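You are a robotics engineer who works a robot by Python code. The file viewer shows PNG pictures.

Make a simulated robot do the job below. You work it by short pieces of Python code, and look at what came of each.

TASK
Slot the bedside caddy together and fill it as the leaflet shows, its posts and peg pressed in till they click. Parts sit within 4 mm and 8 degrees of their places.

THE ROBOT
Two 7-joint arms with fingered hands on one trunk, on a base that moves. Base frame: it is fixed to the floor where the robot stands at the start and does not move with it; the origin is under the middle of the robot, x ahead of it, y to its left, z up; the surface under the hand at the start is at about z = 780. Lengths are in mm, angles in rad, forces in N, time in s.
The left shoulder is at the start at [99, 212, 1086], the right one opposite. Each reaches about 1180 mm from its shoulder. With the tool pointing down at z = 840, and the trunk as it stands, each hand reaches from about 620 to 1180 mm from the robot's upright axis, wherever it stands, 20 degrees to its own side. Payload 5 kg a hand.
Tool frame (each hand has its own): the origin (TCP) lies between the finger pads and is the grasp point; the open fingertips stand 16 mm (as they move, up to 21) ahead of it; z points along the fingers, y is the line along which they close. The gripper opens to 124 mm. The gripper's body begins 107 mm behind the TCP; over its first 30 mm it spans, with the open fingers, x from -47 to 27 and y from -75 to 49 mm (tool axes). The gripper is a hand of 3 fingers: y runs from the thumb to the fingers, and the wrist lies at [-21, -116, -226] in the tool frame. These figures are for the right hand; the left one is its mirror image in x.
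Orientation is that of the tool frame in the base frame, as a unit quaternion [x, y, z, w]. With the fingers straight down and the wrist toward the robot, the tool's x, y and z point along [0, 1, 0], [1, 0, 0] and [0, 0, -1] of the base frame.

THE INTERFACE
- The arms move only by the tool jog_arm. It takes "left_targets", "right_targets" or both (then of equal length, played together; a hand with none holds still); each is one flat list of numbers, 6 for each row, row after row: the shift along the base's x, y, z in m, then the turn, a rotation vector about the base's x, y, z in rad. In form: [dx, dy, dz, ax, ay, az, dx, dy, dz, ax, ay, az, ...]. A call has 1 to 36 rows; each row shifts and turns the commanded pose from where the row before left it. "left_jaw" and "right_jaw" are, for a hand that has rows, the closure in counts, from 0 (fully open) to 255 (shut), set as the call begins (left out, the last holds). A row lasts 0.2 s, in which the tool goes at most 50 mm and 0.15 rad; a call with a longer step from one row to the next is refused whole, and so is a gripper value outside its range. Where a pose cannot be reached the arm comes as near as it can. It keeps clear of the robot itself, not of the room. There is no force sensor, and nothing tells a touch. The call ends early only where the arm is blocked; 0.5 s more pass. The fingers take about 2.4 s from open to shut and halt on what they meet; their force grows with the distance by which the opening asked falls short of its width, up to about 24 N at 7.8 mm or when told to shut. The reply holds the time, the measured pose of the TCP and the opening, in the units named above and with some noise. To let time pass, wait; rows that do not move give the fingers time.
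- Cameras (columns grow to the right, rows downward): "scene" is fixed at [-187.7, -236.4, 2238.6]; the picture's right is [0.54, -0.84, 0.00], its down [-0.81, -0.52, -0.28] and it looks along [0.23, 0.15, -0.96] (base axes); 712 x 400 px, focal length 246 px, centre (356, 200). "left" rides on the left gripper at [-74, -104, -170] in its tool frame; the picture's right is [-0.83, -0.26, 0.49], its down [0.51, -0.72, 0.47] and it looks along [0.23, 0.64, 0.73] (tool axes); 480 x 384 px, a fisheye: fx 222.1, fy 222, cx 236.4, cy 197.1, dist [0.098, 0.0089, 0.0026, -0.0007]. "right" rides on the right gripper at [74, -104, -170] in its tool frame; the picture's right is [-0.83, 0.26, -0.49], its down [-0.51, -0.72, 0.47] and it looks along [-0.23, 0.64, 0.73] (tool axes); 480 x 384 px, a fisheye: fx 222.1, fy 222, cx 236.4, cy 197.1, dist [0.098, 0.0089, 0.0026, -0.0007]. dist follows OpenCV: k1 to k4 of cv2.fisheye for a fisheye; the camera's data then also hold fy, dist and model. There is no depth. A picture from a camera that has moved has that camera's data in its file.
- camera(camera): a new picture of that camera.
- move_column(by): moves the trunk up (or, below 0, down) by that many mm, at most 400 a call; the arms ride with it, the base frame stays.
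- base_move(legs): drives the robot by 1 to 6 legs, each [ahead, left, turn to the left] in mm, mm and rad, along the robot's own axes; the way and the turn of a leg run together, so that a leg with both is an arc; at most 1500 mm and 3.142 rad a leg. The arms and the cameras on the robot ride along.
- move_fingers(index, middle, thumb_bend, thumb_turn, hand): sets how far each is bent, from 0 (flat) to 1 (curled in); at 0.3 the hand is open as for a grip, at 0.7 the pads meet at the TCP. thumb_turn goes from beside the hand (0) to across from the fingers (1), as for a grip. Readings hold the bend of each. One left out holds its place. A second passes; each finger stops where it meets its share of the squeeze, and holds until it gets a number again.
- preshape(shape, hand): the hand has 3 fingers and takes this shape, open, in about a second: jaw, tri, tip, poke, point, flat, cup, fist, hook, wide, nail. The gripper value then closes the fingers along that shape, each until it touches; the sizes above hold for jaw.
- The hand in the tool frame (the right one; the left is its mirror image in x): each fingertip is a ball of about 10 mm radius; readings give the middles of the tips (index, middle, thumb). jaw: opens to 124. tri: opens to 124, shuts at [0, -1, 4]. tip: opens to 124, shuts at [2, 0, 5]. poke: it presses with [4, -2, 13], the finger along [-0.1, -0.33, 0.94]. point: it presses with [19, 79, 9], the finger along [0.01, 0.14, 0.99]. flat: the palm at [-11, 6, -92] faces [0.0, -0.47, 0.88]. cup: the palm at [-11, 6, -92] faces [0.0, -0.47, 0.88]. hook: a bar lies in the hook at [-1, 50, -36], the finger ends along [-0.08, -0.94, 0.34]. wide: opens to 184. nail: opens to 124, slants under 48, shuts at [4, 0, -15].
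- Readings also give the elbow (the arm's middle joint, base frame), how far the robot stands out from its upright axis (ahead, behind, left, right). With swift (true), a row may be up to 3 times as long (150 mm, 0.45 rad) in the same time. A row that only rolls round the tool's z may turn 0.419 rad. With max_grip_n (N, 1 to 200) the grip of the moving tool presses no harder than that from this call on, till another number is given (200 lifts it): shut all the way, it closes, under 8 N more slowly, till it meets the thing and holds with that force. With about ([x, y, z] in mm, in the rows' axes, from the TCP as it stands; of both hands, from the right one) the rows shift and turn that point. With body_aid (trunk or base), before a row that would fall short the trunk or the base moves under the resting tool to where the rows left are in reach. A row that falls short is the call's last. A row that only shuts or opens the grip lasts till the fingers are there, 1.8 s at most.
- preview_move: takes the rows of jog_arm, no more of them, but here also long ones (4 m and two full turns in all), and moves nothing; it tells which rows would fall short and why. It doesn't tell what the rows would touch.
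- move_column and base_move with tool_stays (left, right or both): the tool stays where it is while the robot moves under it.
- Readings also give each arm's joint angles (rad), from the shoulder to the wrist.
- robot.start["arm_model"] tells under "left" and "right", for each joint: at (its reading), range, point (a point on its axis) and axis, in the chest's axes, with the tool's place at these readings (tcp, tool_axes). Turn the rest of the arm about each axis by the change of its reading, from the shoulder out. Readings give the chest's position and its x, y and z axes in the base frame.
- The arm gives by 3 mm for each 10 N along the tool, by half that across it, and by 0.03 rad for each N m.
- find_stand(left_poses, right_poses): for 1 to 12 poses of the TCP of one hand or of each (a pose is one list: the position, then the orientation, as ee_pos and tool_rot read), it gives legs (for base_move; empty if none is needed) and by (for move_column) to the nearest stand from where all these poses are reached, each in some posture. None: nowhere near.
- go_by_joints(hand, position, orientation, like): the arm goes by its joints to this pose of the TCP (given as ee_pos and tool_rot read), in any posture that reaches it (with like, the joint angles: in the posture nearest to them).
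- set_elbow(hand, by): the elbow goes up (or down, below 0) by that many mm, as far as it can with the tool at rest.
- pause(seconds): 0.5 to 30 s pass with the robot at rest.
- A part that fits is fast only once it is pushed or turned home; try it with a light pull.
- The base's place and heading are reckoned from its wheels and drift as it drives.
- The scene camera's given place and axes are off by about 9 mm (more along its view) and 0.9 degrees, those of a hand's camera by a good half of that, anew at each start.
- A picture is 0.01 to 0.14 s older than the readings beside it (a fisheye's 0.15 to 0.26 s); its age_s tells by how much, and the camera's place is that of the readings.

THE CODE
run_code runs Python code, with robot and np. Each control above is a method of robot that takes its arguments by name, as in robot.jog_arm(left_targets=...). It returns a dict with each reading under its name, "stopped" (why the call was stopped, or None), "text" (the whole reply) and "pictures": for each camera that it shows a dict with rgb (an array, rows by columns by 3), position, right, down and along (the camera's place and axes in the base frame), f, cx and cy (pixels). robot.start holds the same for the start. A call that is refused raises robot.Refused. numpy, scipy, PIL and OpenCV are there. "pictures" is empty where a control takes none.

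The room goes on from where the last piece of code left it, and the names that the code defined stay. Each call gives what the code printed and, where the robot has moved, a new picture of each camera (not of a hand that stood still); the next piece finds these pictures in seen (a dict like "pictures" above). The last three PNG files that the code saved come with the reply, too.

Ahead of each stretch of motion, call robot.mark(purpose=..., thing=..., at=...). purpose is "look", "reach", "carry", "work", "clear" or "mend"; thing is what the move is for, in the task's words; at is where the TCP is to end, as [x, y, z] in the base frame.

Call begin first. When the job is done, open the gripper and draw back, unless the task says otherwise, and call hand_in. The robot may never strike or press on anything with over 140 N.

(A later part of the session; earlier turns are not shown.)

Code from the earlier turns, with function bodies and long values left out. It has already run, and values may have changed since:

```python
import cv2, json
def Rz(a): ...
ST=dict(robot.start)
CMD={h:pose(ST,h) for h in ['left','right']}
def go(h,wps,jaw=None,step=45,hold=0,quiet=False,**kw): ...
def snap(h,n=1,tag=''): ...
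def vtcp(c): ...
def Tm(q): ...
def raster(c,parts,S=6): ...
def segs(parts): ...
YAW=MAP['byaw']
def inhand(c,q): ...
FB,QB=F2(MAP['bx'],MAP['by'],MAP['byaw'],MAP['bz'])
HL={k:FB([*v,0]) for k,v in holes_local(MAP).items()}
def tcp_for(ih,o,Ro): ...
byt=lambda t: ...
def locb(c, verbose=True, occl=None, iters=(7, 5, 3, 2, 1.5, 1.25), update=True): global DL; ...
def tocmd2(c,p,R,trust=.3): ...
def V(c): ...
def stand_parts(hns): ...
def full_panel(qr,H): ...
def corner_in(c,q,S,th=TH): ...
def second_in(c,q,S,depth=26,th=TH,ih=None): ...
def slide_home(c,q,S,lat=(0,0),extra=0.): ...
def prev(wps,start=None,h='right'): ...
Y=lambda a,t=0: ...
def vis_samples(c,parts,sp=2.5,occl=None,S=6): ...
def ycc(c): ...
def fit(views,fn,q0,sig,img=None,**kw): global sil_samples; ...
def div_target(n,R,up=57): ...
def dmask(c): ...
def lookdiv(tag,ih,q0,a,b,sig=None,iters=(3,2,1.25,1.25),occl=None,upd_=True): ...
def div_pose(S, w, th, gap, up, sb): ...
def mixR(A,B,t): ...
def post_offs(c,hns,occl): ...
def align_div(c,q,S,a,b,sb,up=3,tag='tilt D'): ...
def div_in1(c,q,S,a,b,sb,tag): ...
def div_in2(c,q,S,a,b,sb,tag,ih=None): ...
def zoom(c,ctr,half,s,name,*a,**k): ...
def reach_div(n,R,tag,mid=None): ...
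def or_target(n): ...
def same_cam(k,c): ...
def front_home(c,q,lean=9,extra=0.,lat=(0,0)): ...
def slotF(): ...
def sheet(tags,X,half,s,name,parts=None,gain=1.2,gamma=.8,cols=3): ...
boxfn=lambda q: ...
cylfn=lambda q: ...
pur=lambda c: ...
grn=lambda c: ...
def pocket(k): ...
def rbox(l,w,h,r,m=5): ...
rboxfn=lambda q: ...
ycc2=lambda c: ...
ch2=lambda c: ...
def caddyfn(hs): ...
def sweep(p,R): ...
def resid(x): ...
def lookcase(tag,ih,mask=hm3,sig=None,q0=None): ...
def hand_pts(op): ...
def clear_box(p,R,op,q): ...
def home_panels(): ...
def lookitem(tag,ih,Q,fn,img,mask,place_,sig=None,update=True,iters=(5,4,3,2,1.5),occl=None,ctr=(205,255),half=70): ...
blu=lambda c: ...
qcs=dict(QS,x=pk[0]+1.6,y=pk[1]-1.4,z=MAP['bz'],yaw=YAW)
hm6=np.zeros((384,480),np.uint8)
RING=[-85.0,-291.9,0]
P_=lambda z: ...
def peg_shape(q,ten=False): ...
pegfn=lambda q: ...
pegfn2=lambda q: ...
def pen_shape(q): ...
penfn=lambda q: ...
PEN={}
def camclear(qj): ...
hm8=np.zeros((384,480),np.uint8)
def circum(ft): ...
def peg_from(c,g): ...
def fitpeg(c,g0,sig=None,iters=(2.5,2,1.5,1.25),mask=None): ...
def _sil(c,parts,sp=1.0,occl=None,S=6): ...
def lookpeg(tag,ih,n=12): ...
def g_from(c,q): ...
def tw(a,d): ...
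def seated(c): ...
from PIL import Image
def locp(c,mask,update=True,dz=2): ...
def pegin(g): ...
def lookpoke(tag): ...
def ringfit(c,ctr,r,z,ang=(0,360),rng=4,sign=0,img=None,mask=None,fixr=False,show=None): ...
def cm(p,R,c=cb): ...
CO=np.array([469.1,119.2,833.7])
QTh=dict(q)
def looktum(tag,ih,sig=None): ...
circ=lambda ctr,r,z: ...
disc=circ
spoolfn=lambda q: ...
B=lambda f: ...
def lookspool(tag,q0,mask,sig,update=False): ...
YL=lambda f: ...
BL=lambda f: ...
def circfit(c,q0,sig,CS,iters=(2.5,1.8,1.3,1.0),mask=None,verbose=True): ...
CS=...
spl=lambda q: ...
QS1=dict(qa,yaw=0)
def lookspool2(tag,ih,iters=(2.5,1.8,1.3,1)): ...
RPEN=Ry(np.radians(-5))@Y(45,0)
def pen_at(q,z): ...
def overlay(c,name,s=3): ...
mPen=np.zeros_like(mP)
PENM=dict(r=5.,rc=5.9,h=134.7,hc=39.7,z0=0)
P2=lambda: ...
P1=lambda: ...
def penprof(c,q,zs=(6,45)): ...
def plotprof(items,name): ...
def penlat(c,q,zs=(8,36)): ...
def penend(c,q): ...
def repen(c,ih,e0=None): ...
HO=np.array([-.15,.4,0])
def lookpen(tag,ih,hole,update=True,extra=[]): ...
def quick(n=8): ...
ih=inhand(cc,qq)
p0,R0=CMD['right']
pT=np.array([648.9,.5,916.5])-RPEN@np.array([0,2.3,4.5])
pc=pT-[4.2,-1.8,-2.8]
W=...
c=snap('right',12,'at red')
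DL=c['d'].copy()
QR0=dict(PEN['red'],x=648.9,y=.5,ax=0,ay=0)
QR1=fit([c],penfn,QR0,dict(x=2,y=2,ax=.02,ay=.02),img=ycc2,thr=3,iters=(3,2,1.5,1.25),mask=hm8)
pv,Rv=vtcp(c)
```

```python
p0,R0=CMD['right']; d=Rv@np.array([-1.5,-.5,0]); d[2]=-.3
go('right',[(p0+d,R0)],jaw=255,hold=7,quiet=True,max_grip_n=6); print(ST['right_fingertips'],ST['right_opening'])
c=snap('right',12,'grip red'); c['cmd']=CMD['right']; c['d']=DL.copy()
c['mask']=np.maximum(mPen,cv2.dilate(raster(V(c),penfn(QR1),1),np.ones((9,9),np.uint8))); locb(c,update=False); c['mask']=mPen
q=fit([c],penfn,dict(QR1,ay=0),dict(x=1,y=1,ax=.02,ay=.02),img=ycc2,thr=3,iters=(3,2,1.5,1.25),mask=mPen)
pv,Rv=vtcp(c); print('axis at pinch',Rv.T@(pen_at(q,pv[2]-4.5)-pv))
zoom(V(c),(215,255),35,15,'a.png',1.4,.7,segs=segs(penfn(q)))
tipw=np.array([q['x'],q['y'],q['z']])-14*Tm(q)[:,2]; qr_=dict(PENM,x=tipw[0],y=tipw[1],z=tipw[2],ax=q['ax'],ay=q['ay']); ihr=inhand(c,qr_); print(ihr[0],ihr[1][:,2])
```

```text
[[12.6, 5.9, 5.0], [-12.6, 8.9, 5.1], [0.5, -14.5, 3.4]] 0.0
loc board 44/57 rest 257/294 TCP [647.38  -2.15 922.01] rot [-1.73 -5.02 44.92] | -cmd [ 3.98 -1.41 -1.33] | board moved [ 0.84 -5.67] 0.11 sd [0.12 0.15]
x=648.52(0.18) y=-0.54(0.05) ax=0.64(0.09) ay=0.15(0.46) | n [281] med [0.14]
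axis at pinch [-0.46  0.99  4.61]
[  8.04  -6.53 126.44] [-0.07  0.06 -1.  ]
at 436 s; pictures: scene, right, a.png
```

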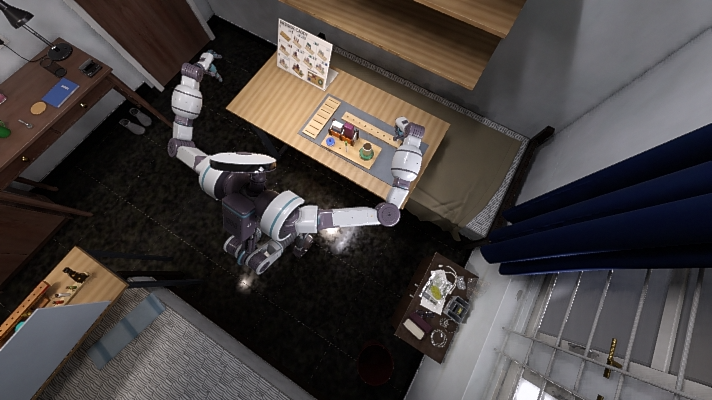

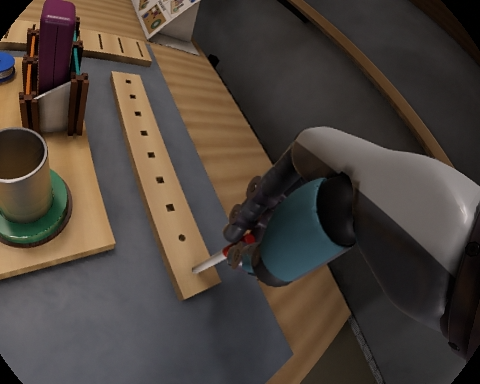

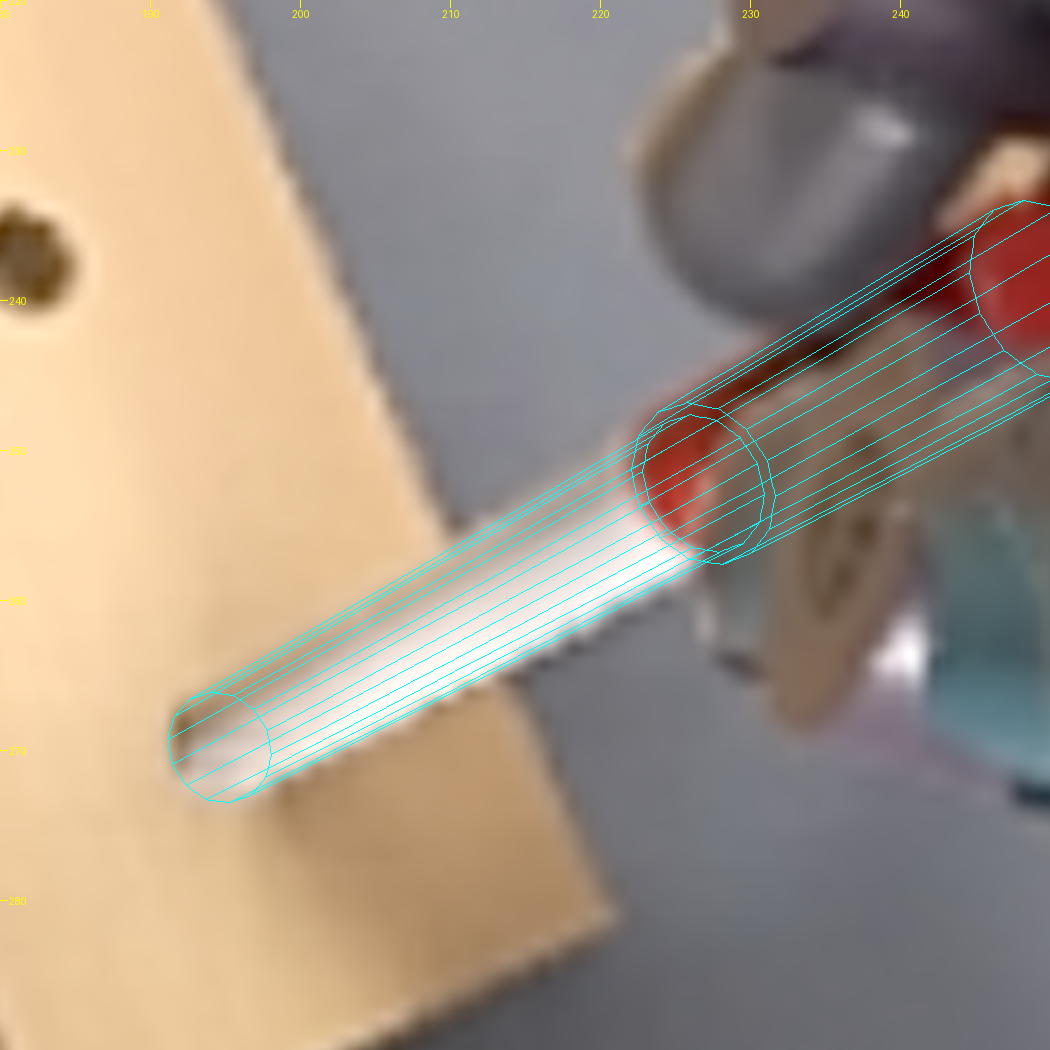

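```python
ih=ihr; p0,R0=CMD['right']
pT,RT_=tcp_for(ih,P1()+HO+[0,0,6],np.eye(3)); pc,Rk=tocmd2(c,pT,RT_,trust=0); pc=pT-[1.8,.8,-2.]
robot.mark(purpose='carry',thing='red pen',at=[float(pT[0]),float(pT[1]),926.])
W=[(p0+[0,0,21],R0,5.5),(p0+[-3,8,45],R0,25),(np.array([615,85,995.]),R0,35),(np.array([550,175,1003.]),Rk,40),(np.array([425,186,1000.]),Rk,42),(np.array([372,222,995.]),Rk,33),(np.array([378,272,982.]),Rk,27),(pc+[-4,0,16],Rk,18),(pc,Rk,8)]
print(prev([(w[0],w[1]) for w in W]),pT)
go('right',W,hold=4,quiet=True); print(ST['right_fingertips'],ST['right_opening'],ST['right_joint angles'])
GP=penfn(dict(PENM,x=P2()[0],y=P2()[1],z=799.5))
DL=byt('hover green')['d'].copy()
c,q=lookpen('hover red',ih,P1,extra=GP)
```

```text
['every row is in reach'] [410.4  284.66 946.34]
[[13.5, 4.5, 4.8], [-13.2, 8.6, 5.2], [-0.2, -12.5, 3.5]] 0.5 [2.023, 0.988, -1.155, 2.215, 1.297, -1.218, 0.428]
loc board 67/75 rest 225/275 TCP [410.37 283.97 946.43] rot [-2.4  -5.25 44.93] | -cmd [ 1.77  0.11 -1.91] | board moved [0.08 0.33] 0.08 sd [0.09 0.16]
  end 2.67 [109. 106. 105. 105. 100.  82.  53.  34.  44.  66.  85. 106. 124. 133. 136. 137.]
  rigid tip-hole [ 0.65 -0.69  6.1 ] seen [ 3.15 -3.75  6.17] tilt [-1.32 -1.48] [[13.5, 4.5, 4.8], [-13.2, 8.6, 5.2], [-0.2, -12.5, 3.5]] [-1.3   1.34 -2.14]
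at 442 s; pictures: scene, right, a.png, b.png
```

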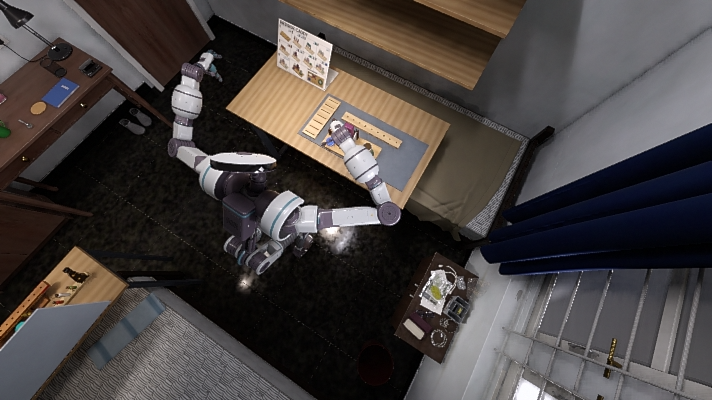

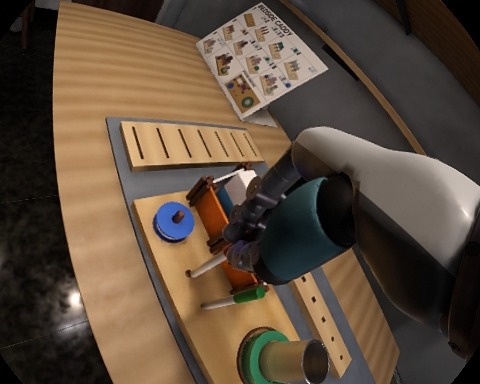

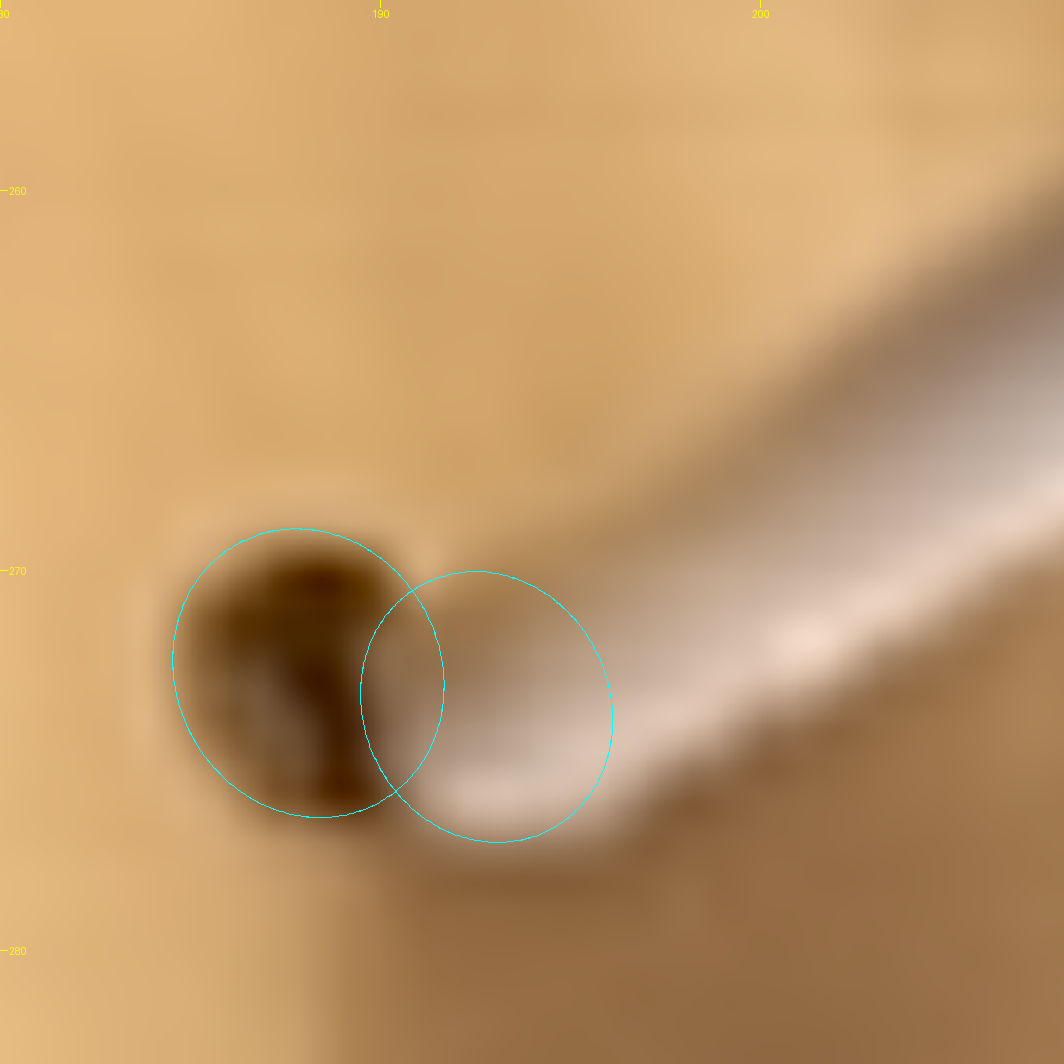

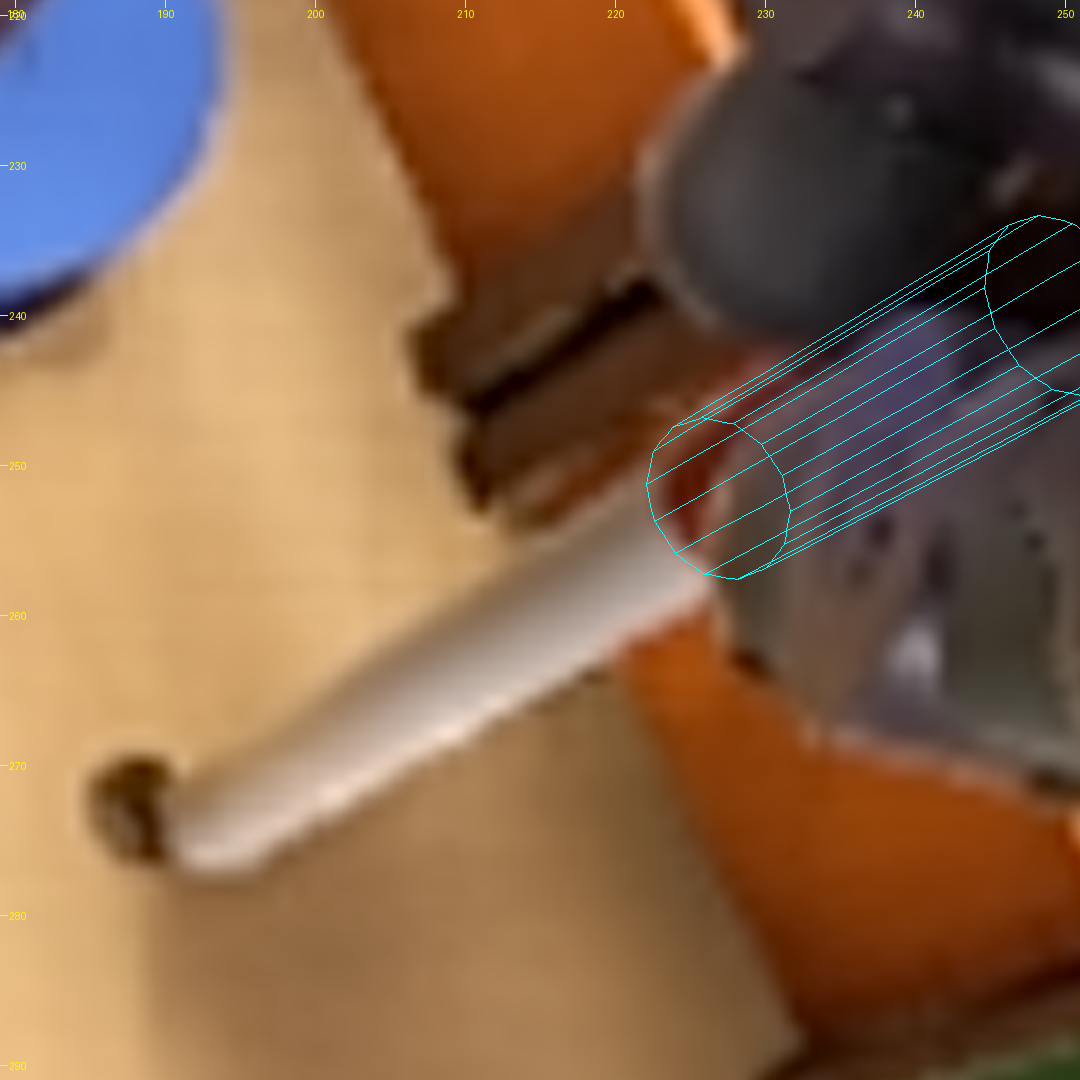

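```python
h1=ringfit(c,P1()[:2],5.25,813.5,sign=1,rng=2.,ang=(20,250),fixr=True); HO=np.r_[h1[:2]-P1()[:2],0]*.7+np.array([-.25,.25,0])*.3; print(HO)
ih=inhand(c,q); p0,R0=CMD['right']; d=P1()+HO+[0,0,2.3]-np.array([q[k] for k in 'xyz']); print(d)
go('right',[(p0+d,R0,3.5)],hold=4,quiet=True)
c,q=lookpen('low red',ih,P1,extra=GP)
```

```text
ring [411.89 284.75   5.25] n 77 med 0.17
[-0.16 -0.01  0.  ]
[-3.15  3.34 -3.87]
loc board 70/78 rest 215/275 TCP [407.12 287.21 942.95] rot [-2.41 -5.26 44.9 ] | -cmd [ 1.67  0.01 -1.51] | board moved [-0.02 -0.09] -0.06 sd [0.09 0.17]
  end 4.56 [113. 110. 107. 104. 102. 100. 103.  96.  64.  64. 100. 118. 125. 129. 132. 135.]
  rigid tip-hole [-0.1  -0.08  2.7 ] seen [ 0.15 -0.47  2.71] tilt [-1.51 -1.62] [[13.5, 4.5, 4.8], [-13.2, 8.6, 5.2], [-0.2, -12.5, 3.5]] [-0.25  0.3  -0.07]
at 443 s; pictures: scene, right, a.png, b.png
```

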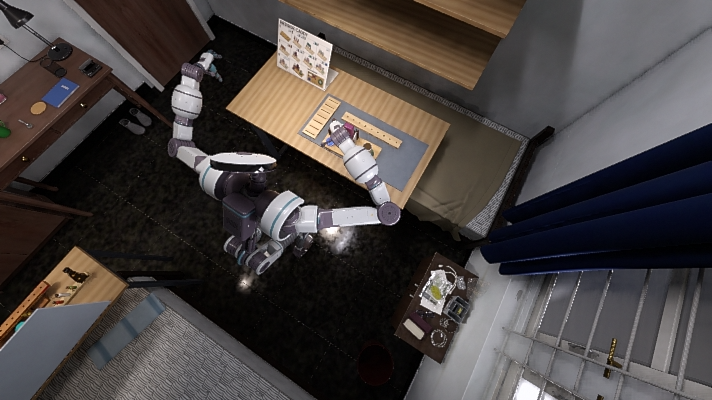

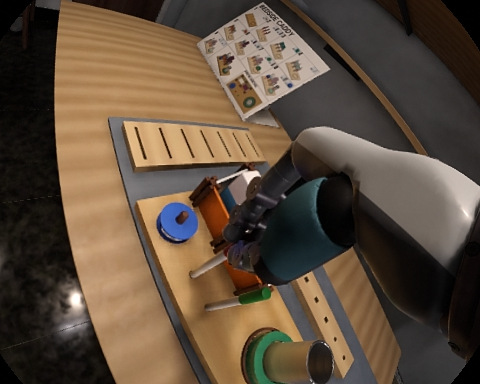

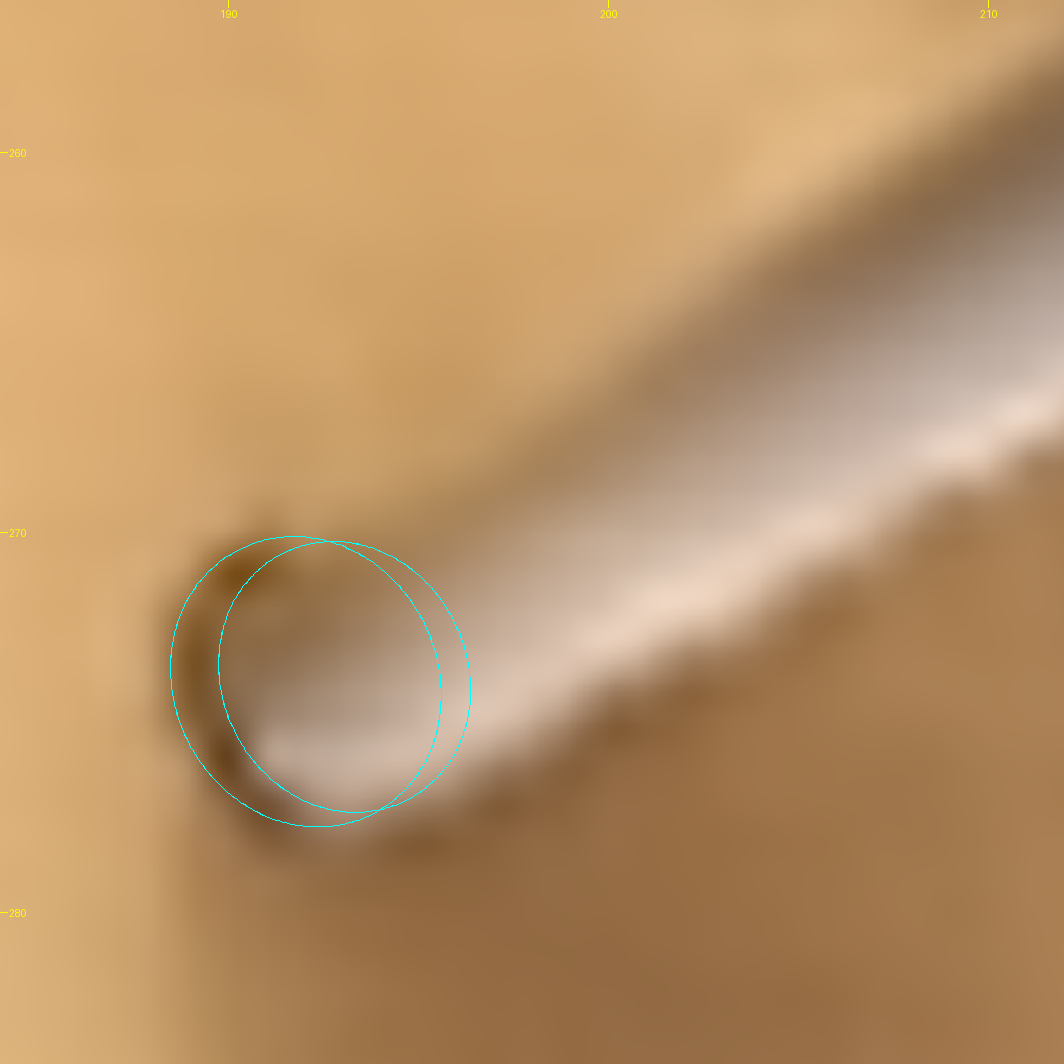

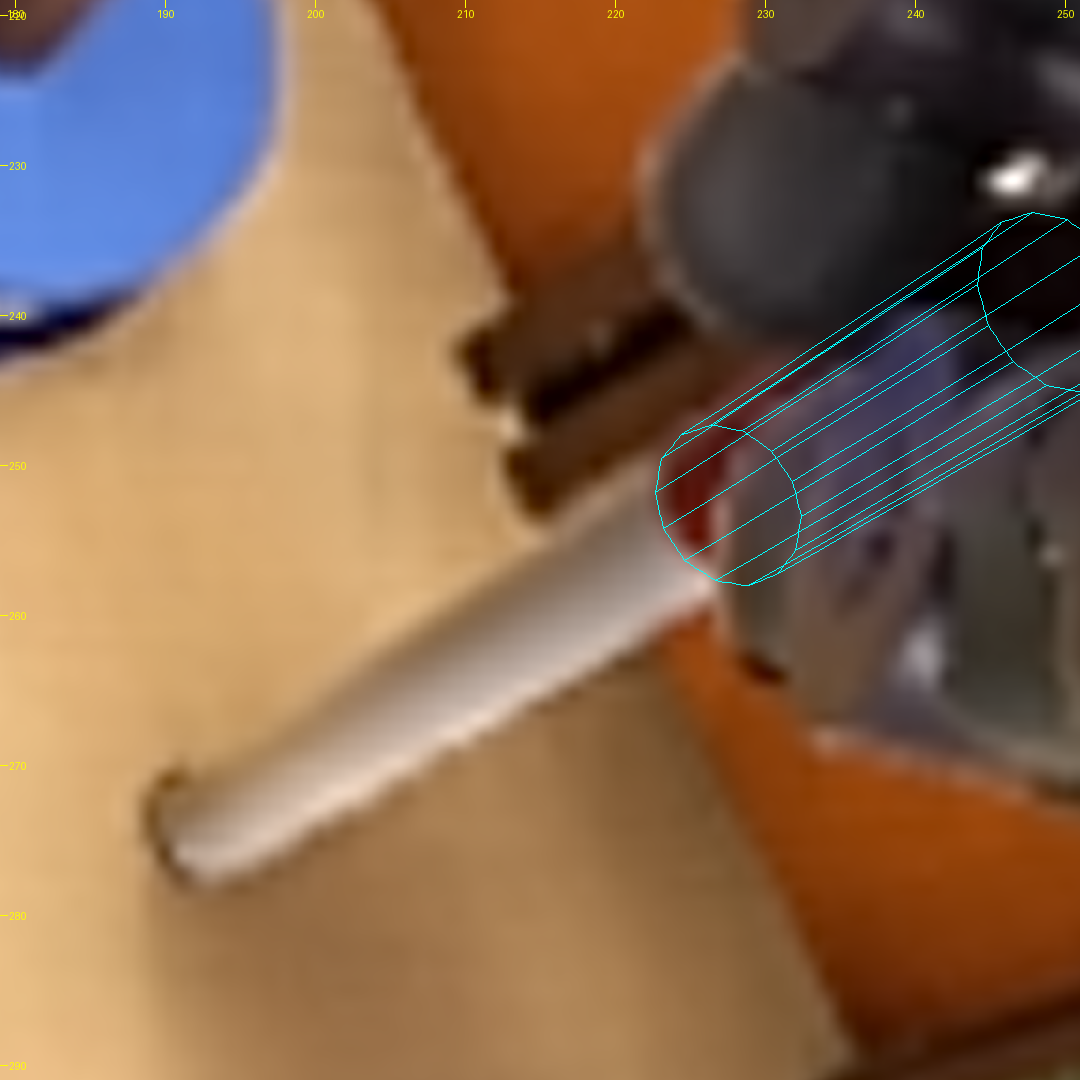

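```python
ih=inhand(c,q); p0,R0=CMD['right']
go('right',[(p0+[.2,.3,-1],R0),(p0+[.3,.3,-7],R0,2)],hold=2,quiet=True)
c,q=lookpen('in red',ih,P1,extra=GP)
```

```text
loc board 66/76 rest 216/271 TCP [407.93 288.61 935.72] rot [-2.39 -5.24 44.91] | -cmd [ 2.18  1.11 -1.75] | board moved [-0.01  0.04] 0.0 sd [0.09 0.16]
  end 1.97 [ 93.  90.  87.  86.  85.  78.  73.  86. 108. 121. 125. 127. 129. 132. 134. 137.]
  rigid tip-hole [ 0.91  0.93 -4.52] seen [ 3.67  1.23 -4.42] tilt [-1.35 -2.89] [[13.5, 4.5, 4.8], [-13.2, 8.6, 5.2], [-0.2, -12.5, 3.5]] [-1.85  0.2  -2.97]
at 444 s; pictures: scene, right, a.png, b.png
```

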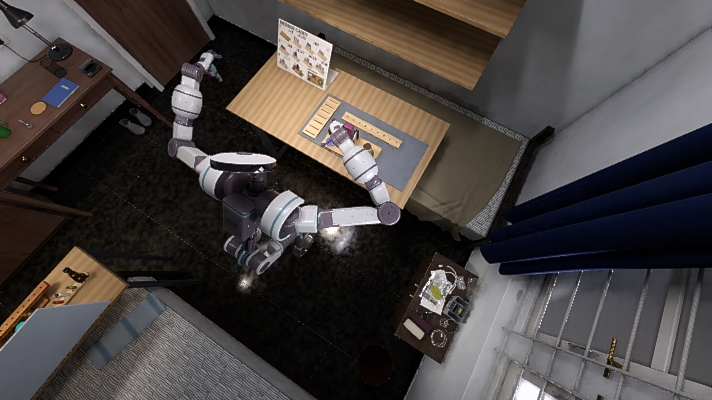

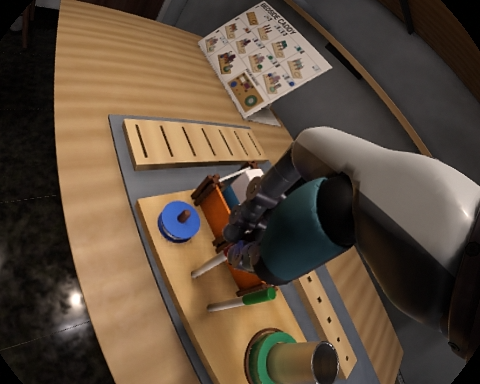

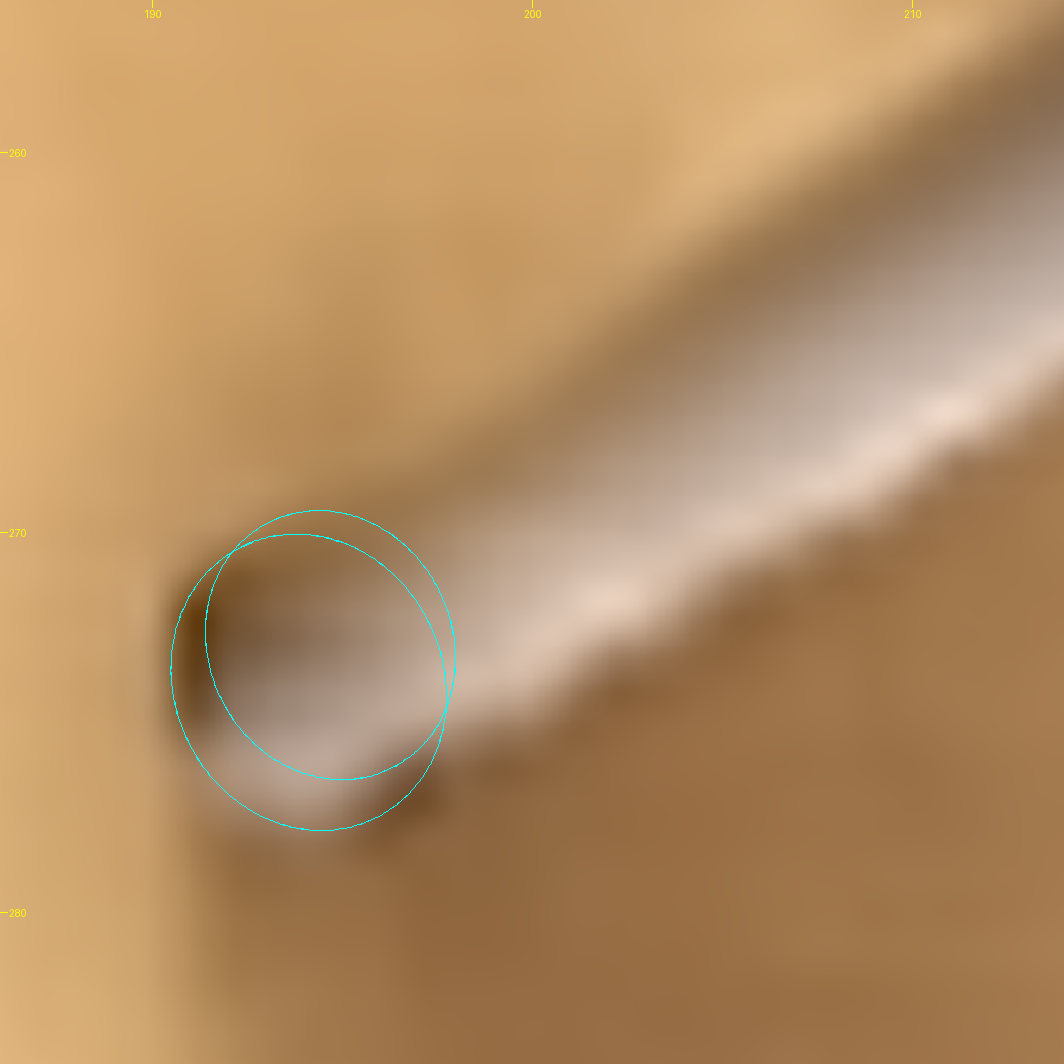

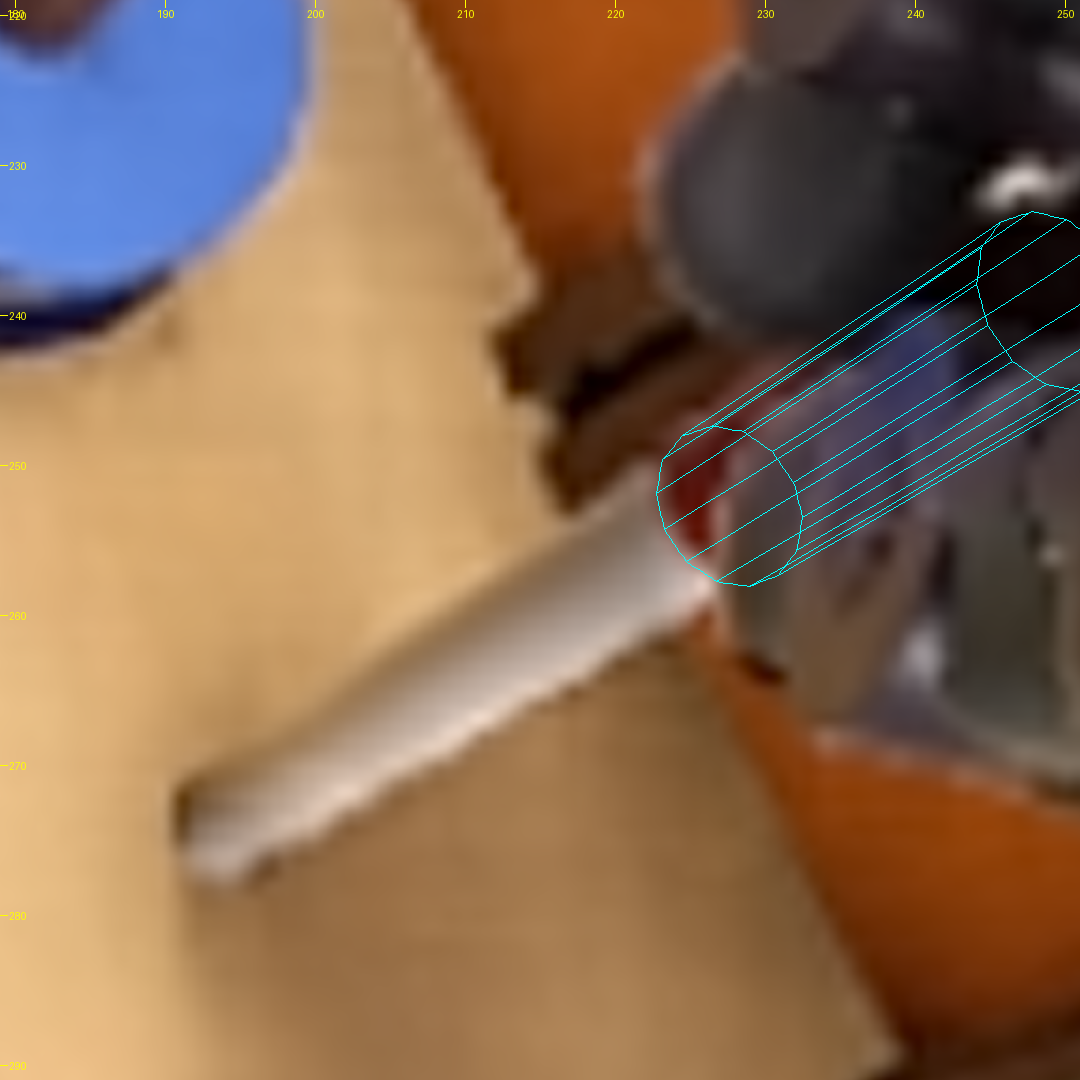

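```python
p0,R0=CMD['right']
go('right',[(p0+[.6,-1.6,-11.5],R0,3)],hold=2,quiet=True)
c,q=lookpen('home red',ih,P1,extra=GP)
```

```text
loc board 62/69 rest 211/269 TCP [409.85 285.83 925.11] rot [-2.4  -5.21 44.91] | -cmd [ 3.51 -0.07 -0.86] | board moved [0.07 0.1 ] -0.01 sd [0.09 0.16]
  end -2.56 [ 72.  66.  70.  93. 117. 123. 122. 124. 128. 130. 133. 136. 138. 140. 143. 144.]
  rigid tip-hole [  2.72  -2.01 -15.13] seen [  9.67   0.61 -14.78] tilt [-0.28 -4.84] [[13.5, 4.5, 4.8], [-13.2, 8.6, 5.2], [-0.2, -12.5, 3.5]] [-0.15 -0.5  -0.67]
at 446 s; pictures: scene, right, a.png, b.png
```

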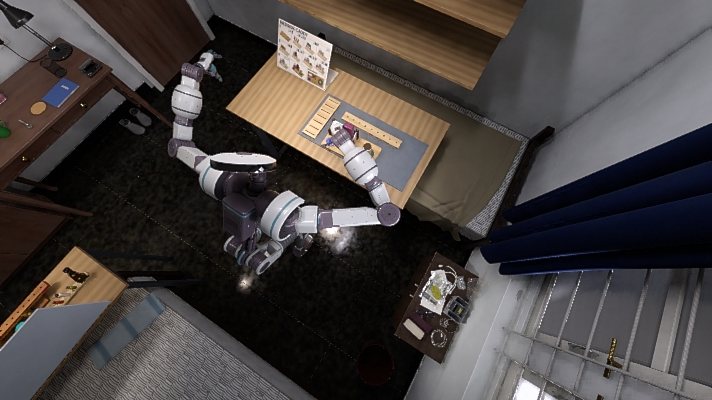

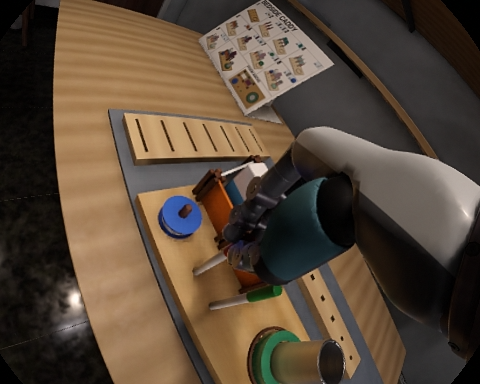

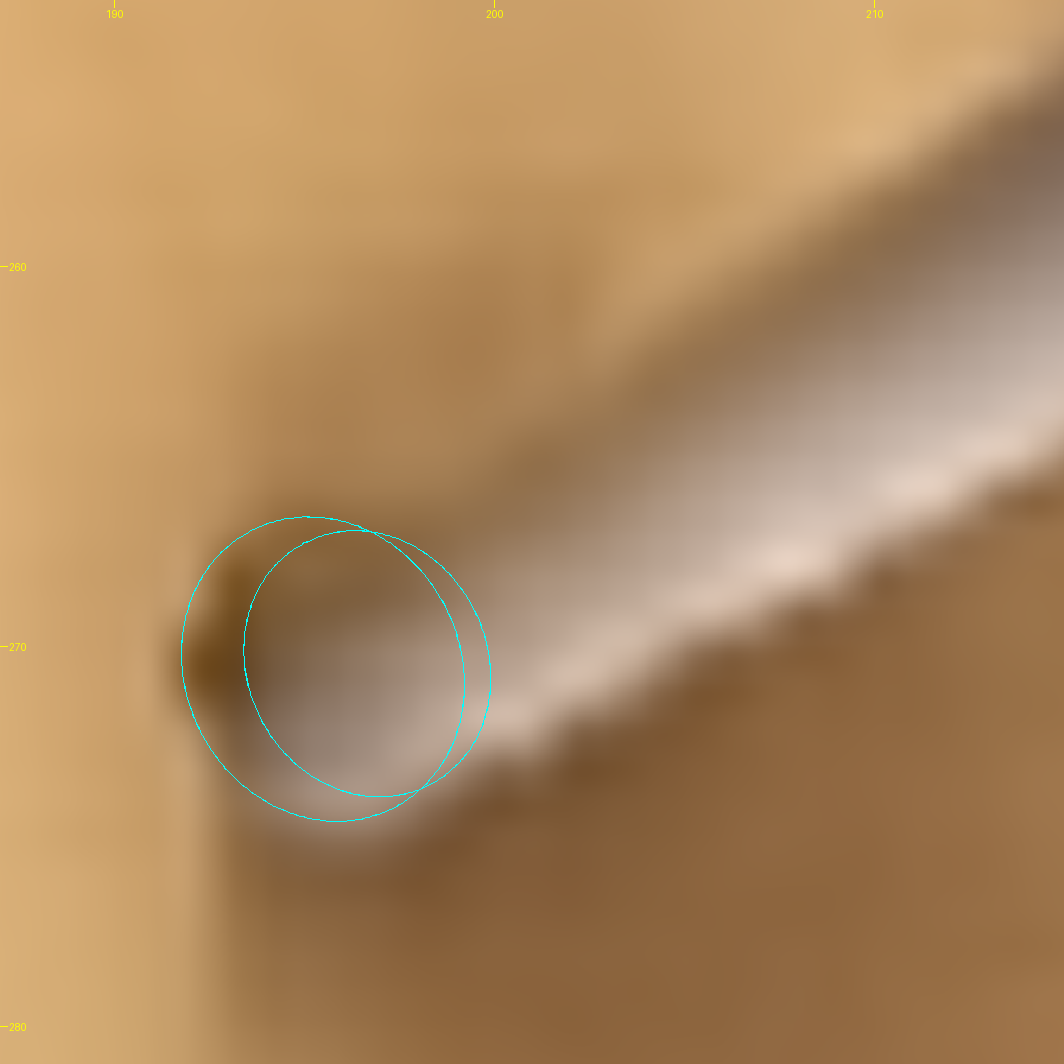

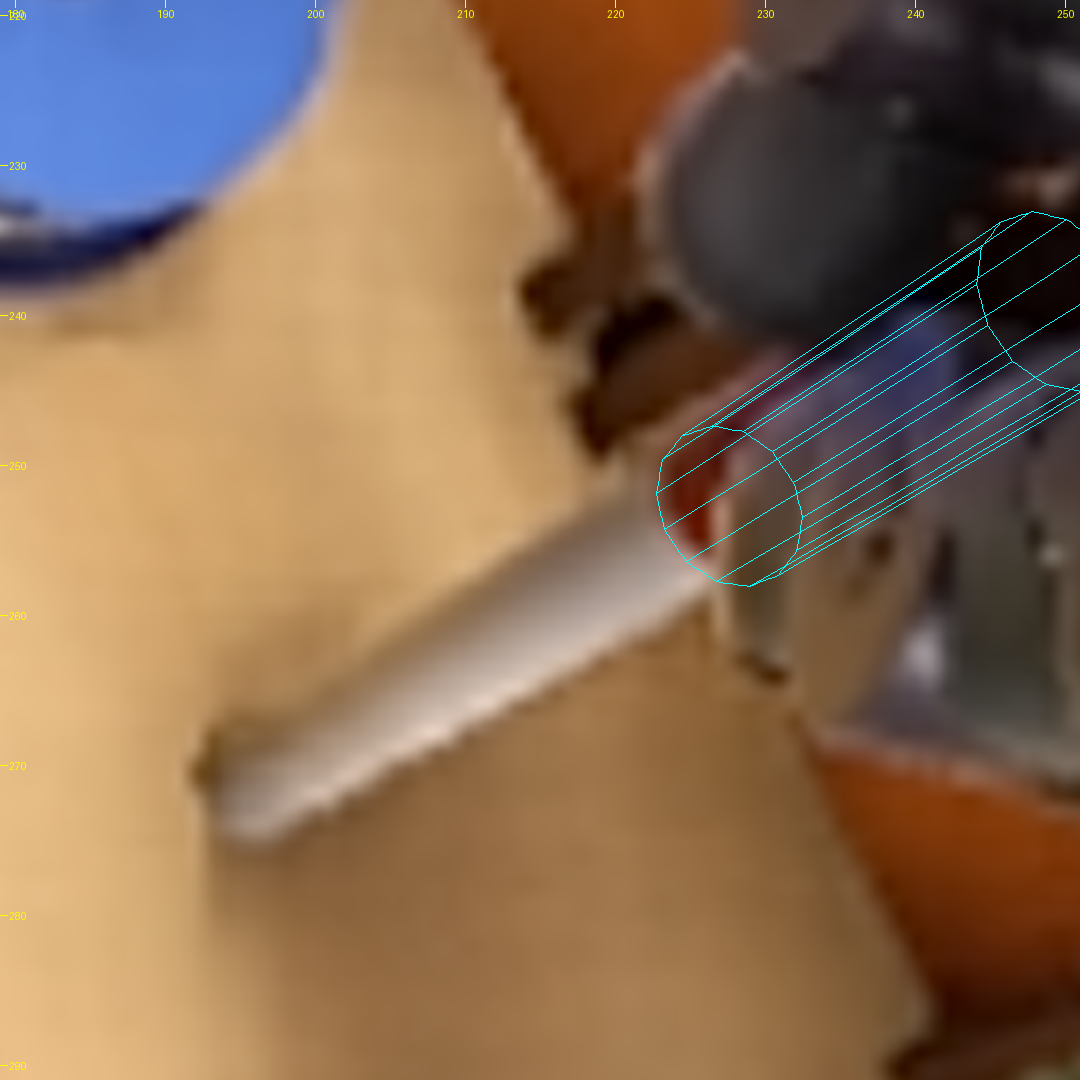

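```python
p0,R0=CMD['right']
robot.mark(purpose='clear',thing='red pen',at=[372.,55.,1005.])
W=[(p0+[0,0,1],R0),(p0+[0,0,1],R0),(p0+[0,0,1],R0),(p0+[0,0,1],R0),(p0+[0,0,30],R0,10),(p0+[-8,-3,65],R0,20),(np.array([372,210,1012.]),Y(38),35),(np.array([370,55,1007.]),Y(18),40)]
print(prev([(w[0],w[1]) for w in W]))
go('right',W[:6],jaw=188,quiet=True,max_grip_n=200)
go('right',W[6:],jaw=0,hold=3,quiet=True); print(ST['right_fingertips'],ST['right_opening'],ST['right_joint angles'])
c=snap('right',16,'final'); c['cmd']=CMD['right']; c['d']=DL.copy(); c['mask']=hm6; locb(c)
Image.fromarray((np.clip((c['f32']/255)**.8*1.25,0,1)*255).astype(np.uint8)).crop((70,60,330,290)).resize((1300,1150),Image.LANCZOS).save('a.png')
```

```text
['every row is in reach']
[[11.9, 70.1, 5.1], [-13.0, 71.5, 5.0], [-0.6, -71.9, 1.8]] 118.5 [2.059, 1.419, -1.052, 2.213, 1.475, -1.312, 0.506]
loc board 103/117 rest 246/313 TCP [ 371.09   54.75 1005.76] rot [ 0.06 -0.31 17.98] | -cmd [ 1.09 -0.25 -1.24] | board moved [ 0.   -0.16] 0.01 sd [0.08 0.15]
at 450 s; pictures: scene, right, a.png
```

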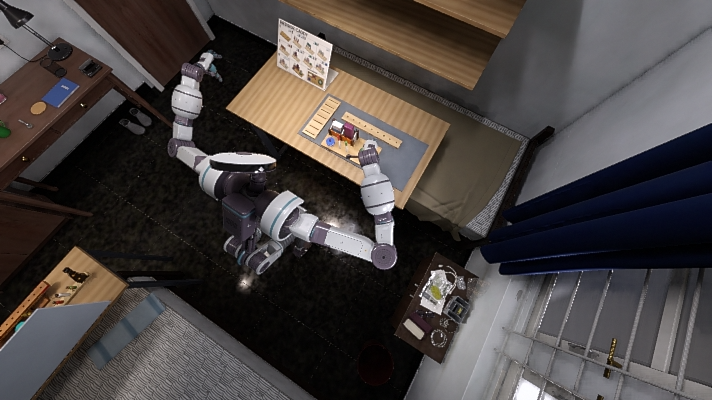

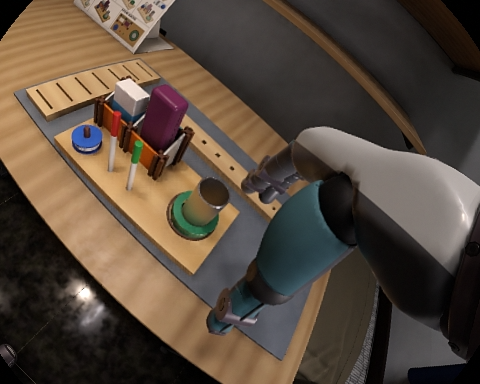

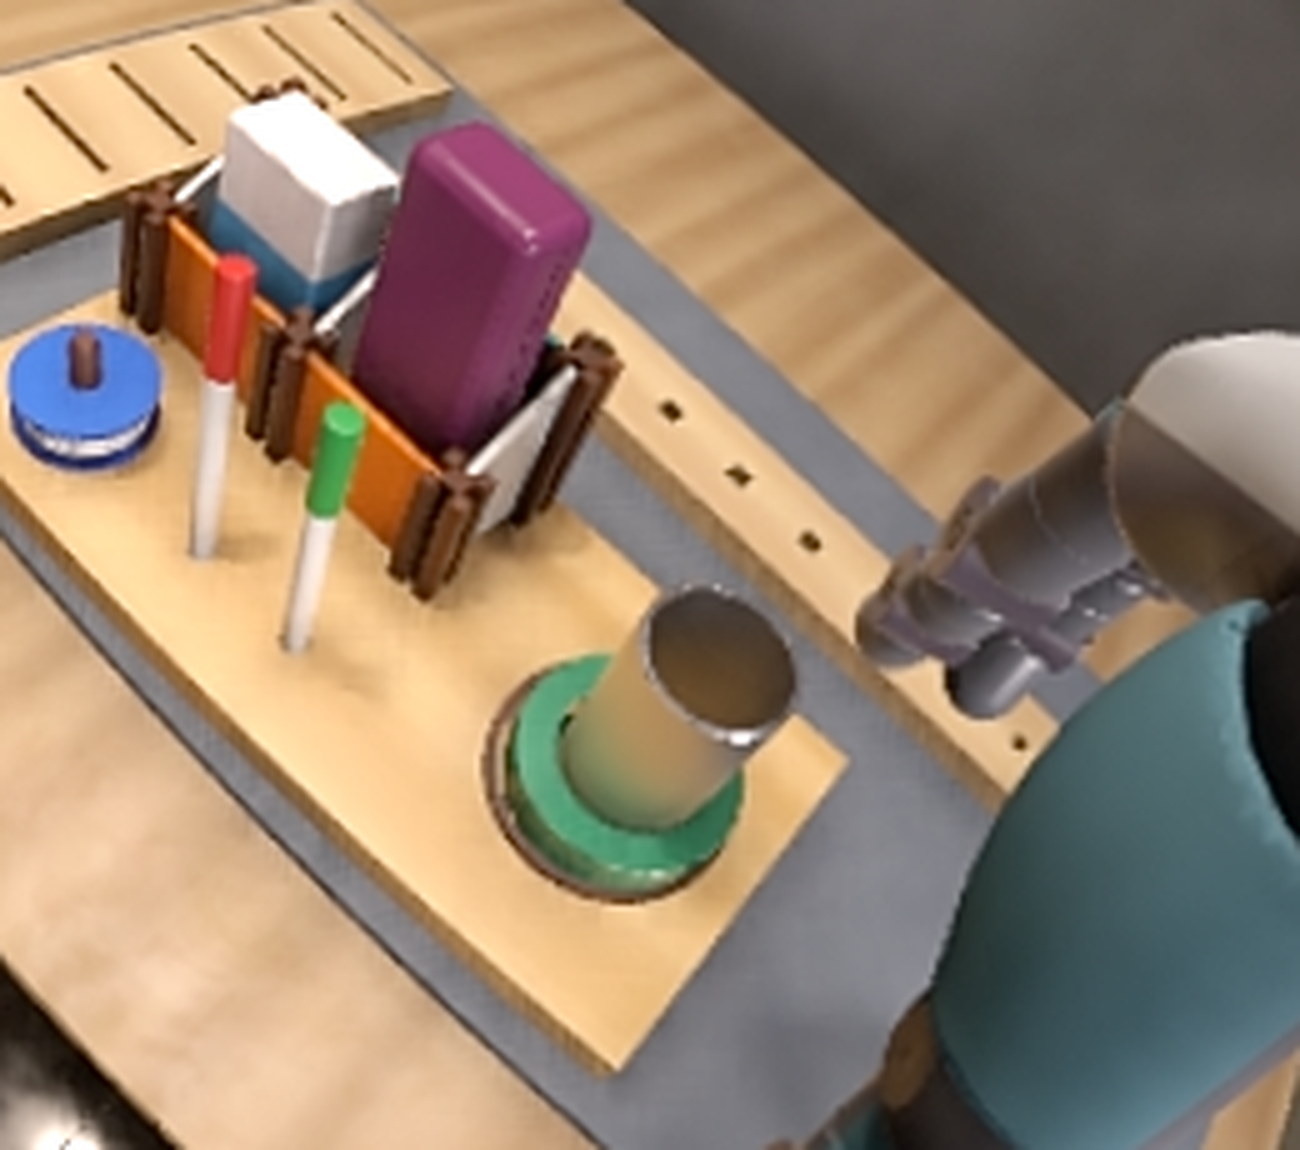

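```python
parts=[]
for nm,H in(('red',P1()),('green',P2())):
    q=fit([c],penfn,dict(r=5,rc=5.9,h=120.7,hc=39.7,x=H[0],y=H[1],z=813.5,ax=0,ay=0),dict(x=.4,y=.4,h=2,ax=.03,ay=.03),img=ycc2,thr=3,iters=(3,2,1.5,1.25),mask=hm6); parts+=penfn(q)
qs=circfit(c,dict(QS1,x=HL['hp'][0],y=HL['hp'][1],z=815.3,ax=0,ay=0),dict(x=.7,y=.7,z=3,ax=.05,ay=.05),[CS[0],CS[1],CS[4]]); print('spool-peg',np.array([qs[k] for k in 'xyz'])-HL['hp']); parts+=spl(qs)
RC=FB(RING); co_=ringfit(c,CO[:2],43.8,833.7,sign=-1,img=lambda f:f[...,1]-f[...,0],ang=(60,300),fixr=True,rng=3); print('coaster-ring',co_[:2]-RC[:2])
qt=dict(QTh,x=co_[0],y=co_[1],z=821.8,ax=0,ay=0); tr=ringfit(c,co_[:2],25.3,821.8+88,sign=1,rng=4); print('tumbler rim-coaster',tr[:2]-co_[:2]); parts+=disc(co_,43.8,833.7)+disc(co_,27.6,909.8)
qc=fit([c,byt('hover tumbler'),byt('at green')],rboxfn,dict(qcs,ax=0,ay=0),dict(x=3,y=3,yaw=.08,ax=.03,ay=.03),img=pur,thr=3,iters=(4,3,2,1.5),occl=None)
print('case-pocket',Rz(-YAW)@(np.array([qc[k] for k in 'xyz'])-pocket('R')),np.degrees(qc['yaw']-YAW))
zoom(V(c),(150,160),85,6.5,'a.png',1.3,.75,segs=segs(parts))
sc=snap('scene',6,'sc final'); Image.fromarray(sc['rgb']).crop((220,10,460,220)).resize((1200,1050),Image.LANCZOS).save('b.png')
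```

```text
x=411.62(0.16) y=284.92(0.18) h=115.40(1.10) ax=-5.45(0.66) ay=5.43(0.57) | n [488] med [0.21]
x=414.59(0.16) y=235.09(0.14) h=118.32(1.25) ax=-0.61(0.41) ay=1.11(0.48) | n [407] med [0.17]
x=412.48(0.32) y=357.60(0.62) z=816.96(0.77) ax=-3.71(0.44) ay=-1.04(0.57) [(30, -0.12, 0.18), (32, 0.4, 0.4), (30, 0.05, 0.05)]
spool-peg [ 1.86 -0.1   3.47]
 ring [471.05 119.92  43.8 ] n 74 med 0.2
coaster-ring [ 0.81 -1.36]
 ring [470.43 118.07  24.81] n 112 med 0.23
tumbler rim-coaster [-0.62 -1.85]
x=501.43(0.07) y=271.44(0.12) yaw=5.49(0.07) ax=0.32(0.06) ay=0.01(0.04) | n [495, 269, 401] med [0.43, 0.22, 0.32]
case-pocket [ 1.01 -0.69  0.  ] 2.0023976732958855
at 450 s; pictures: a.png, b.png
```

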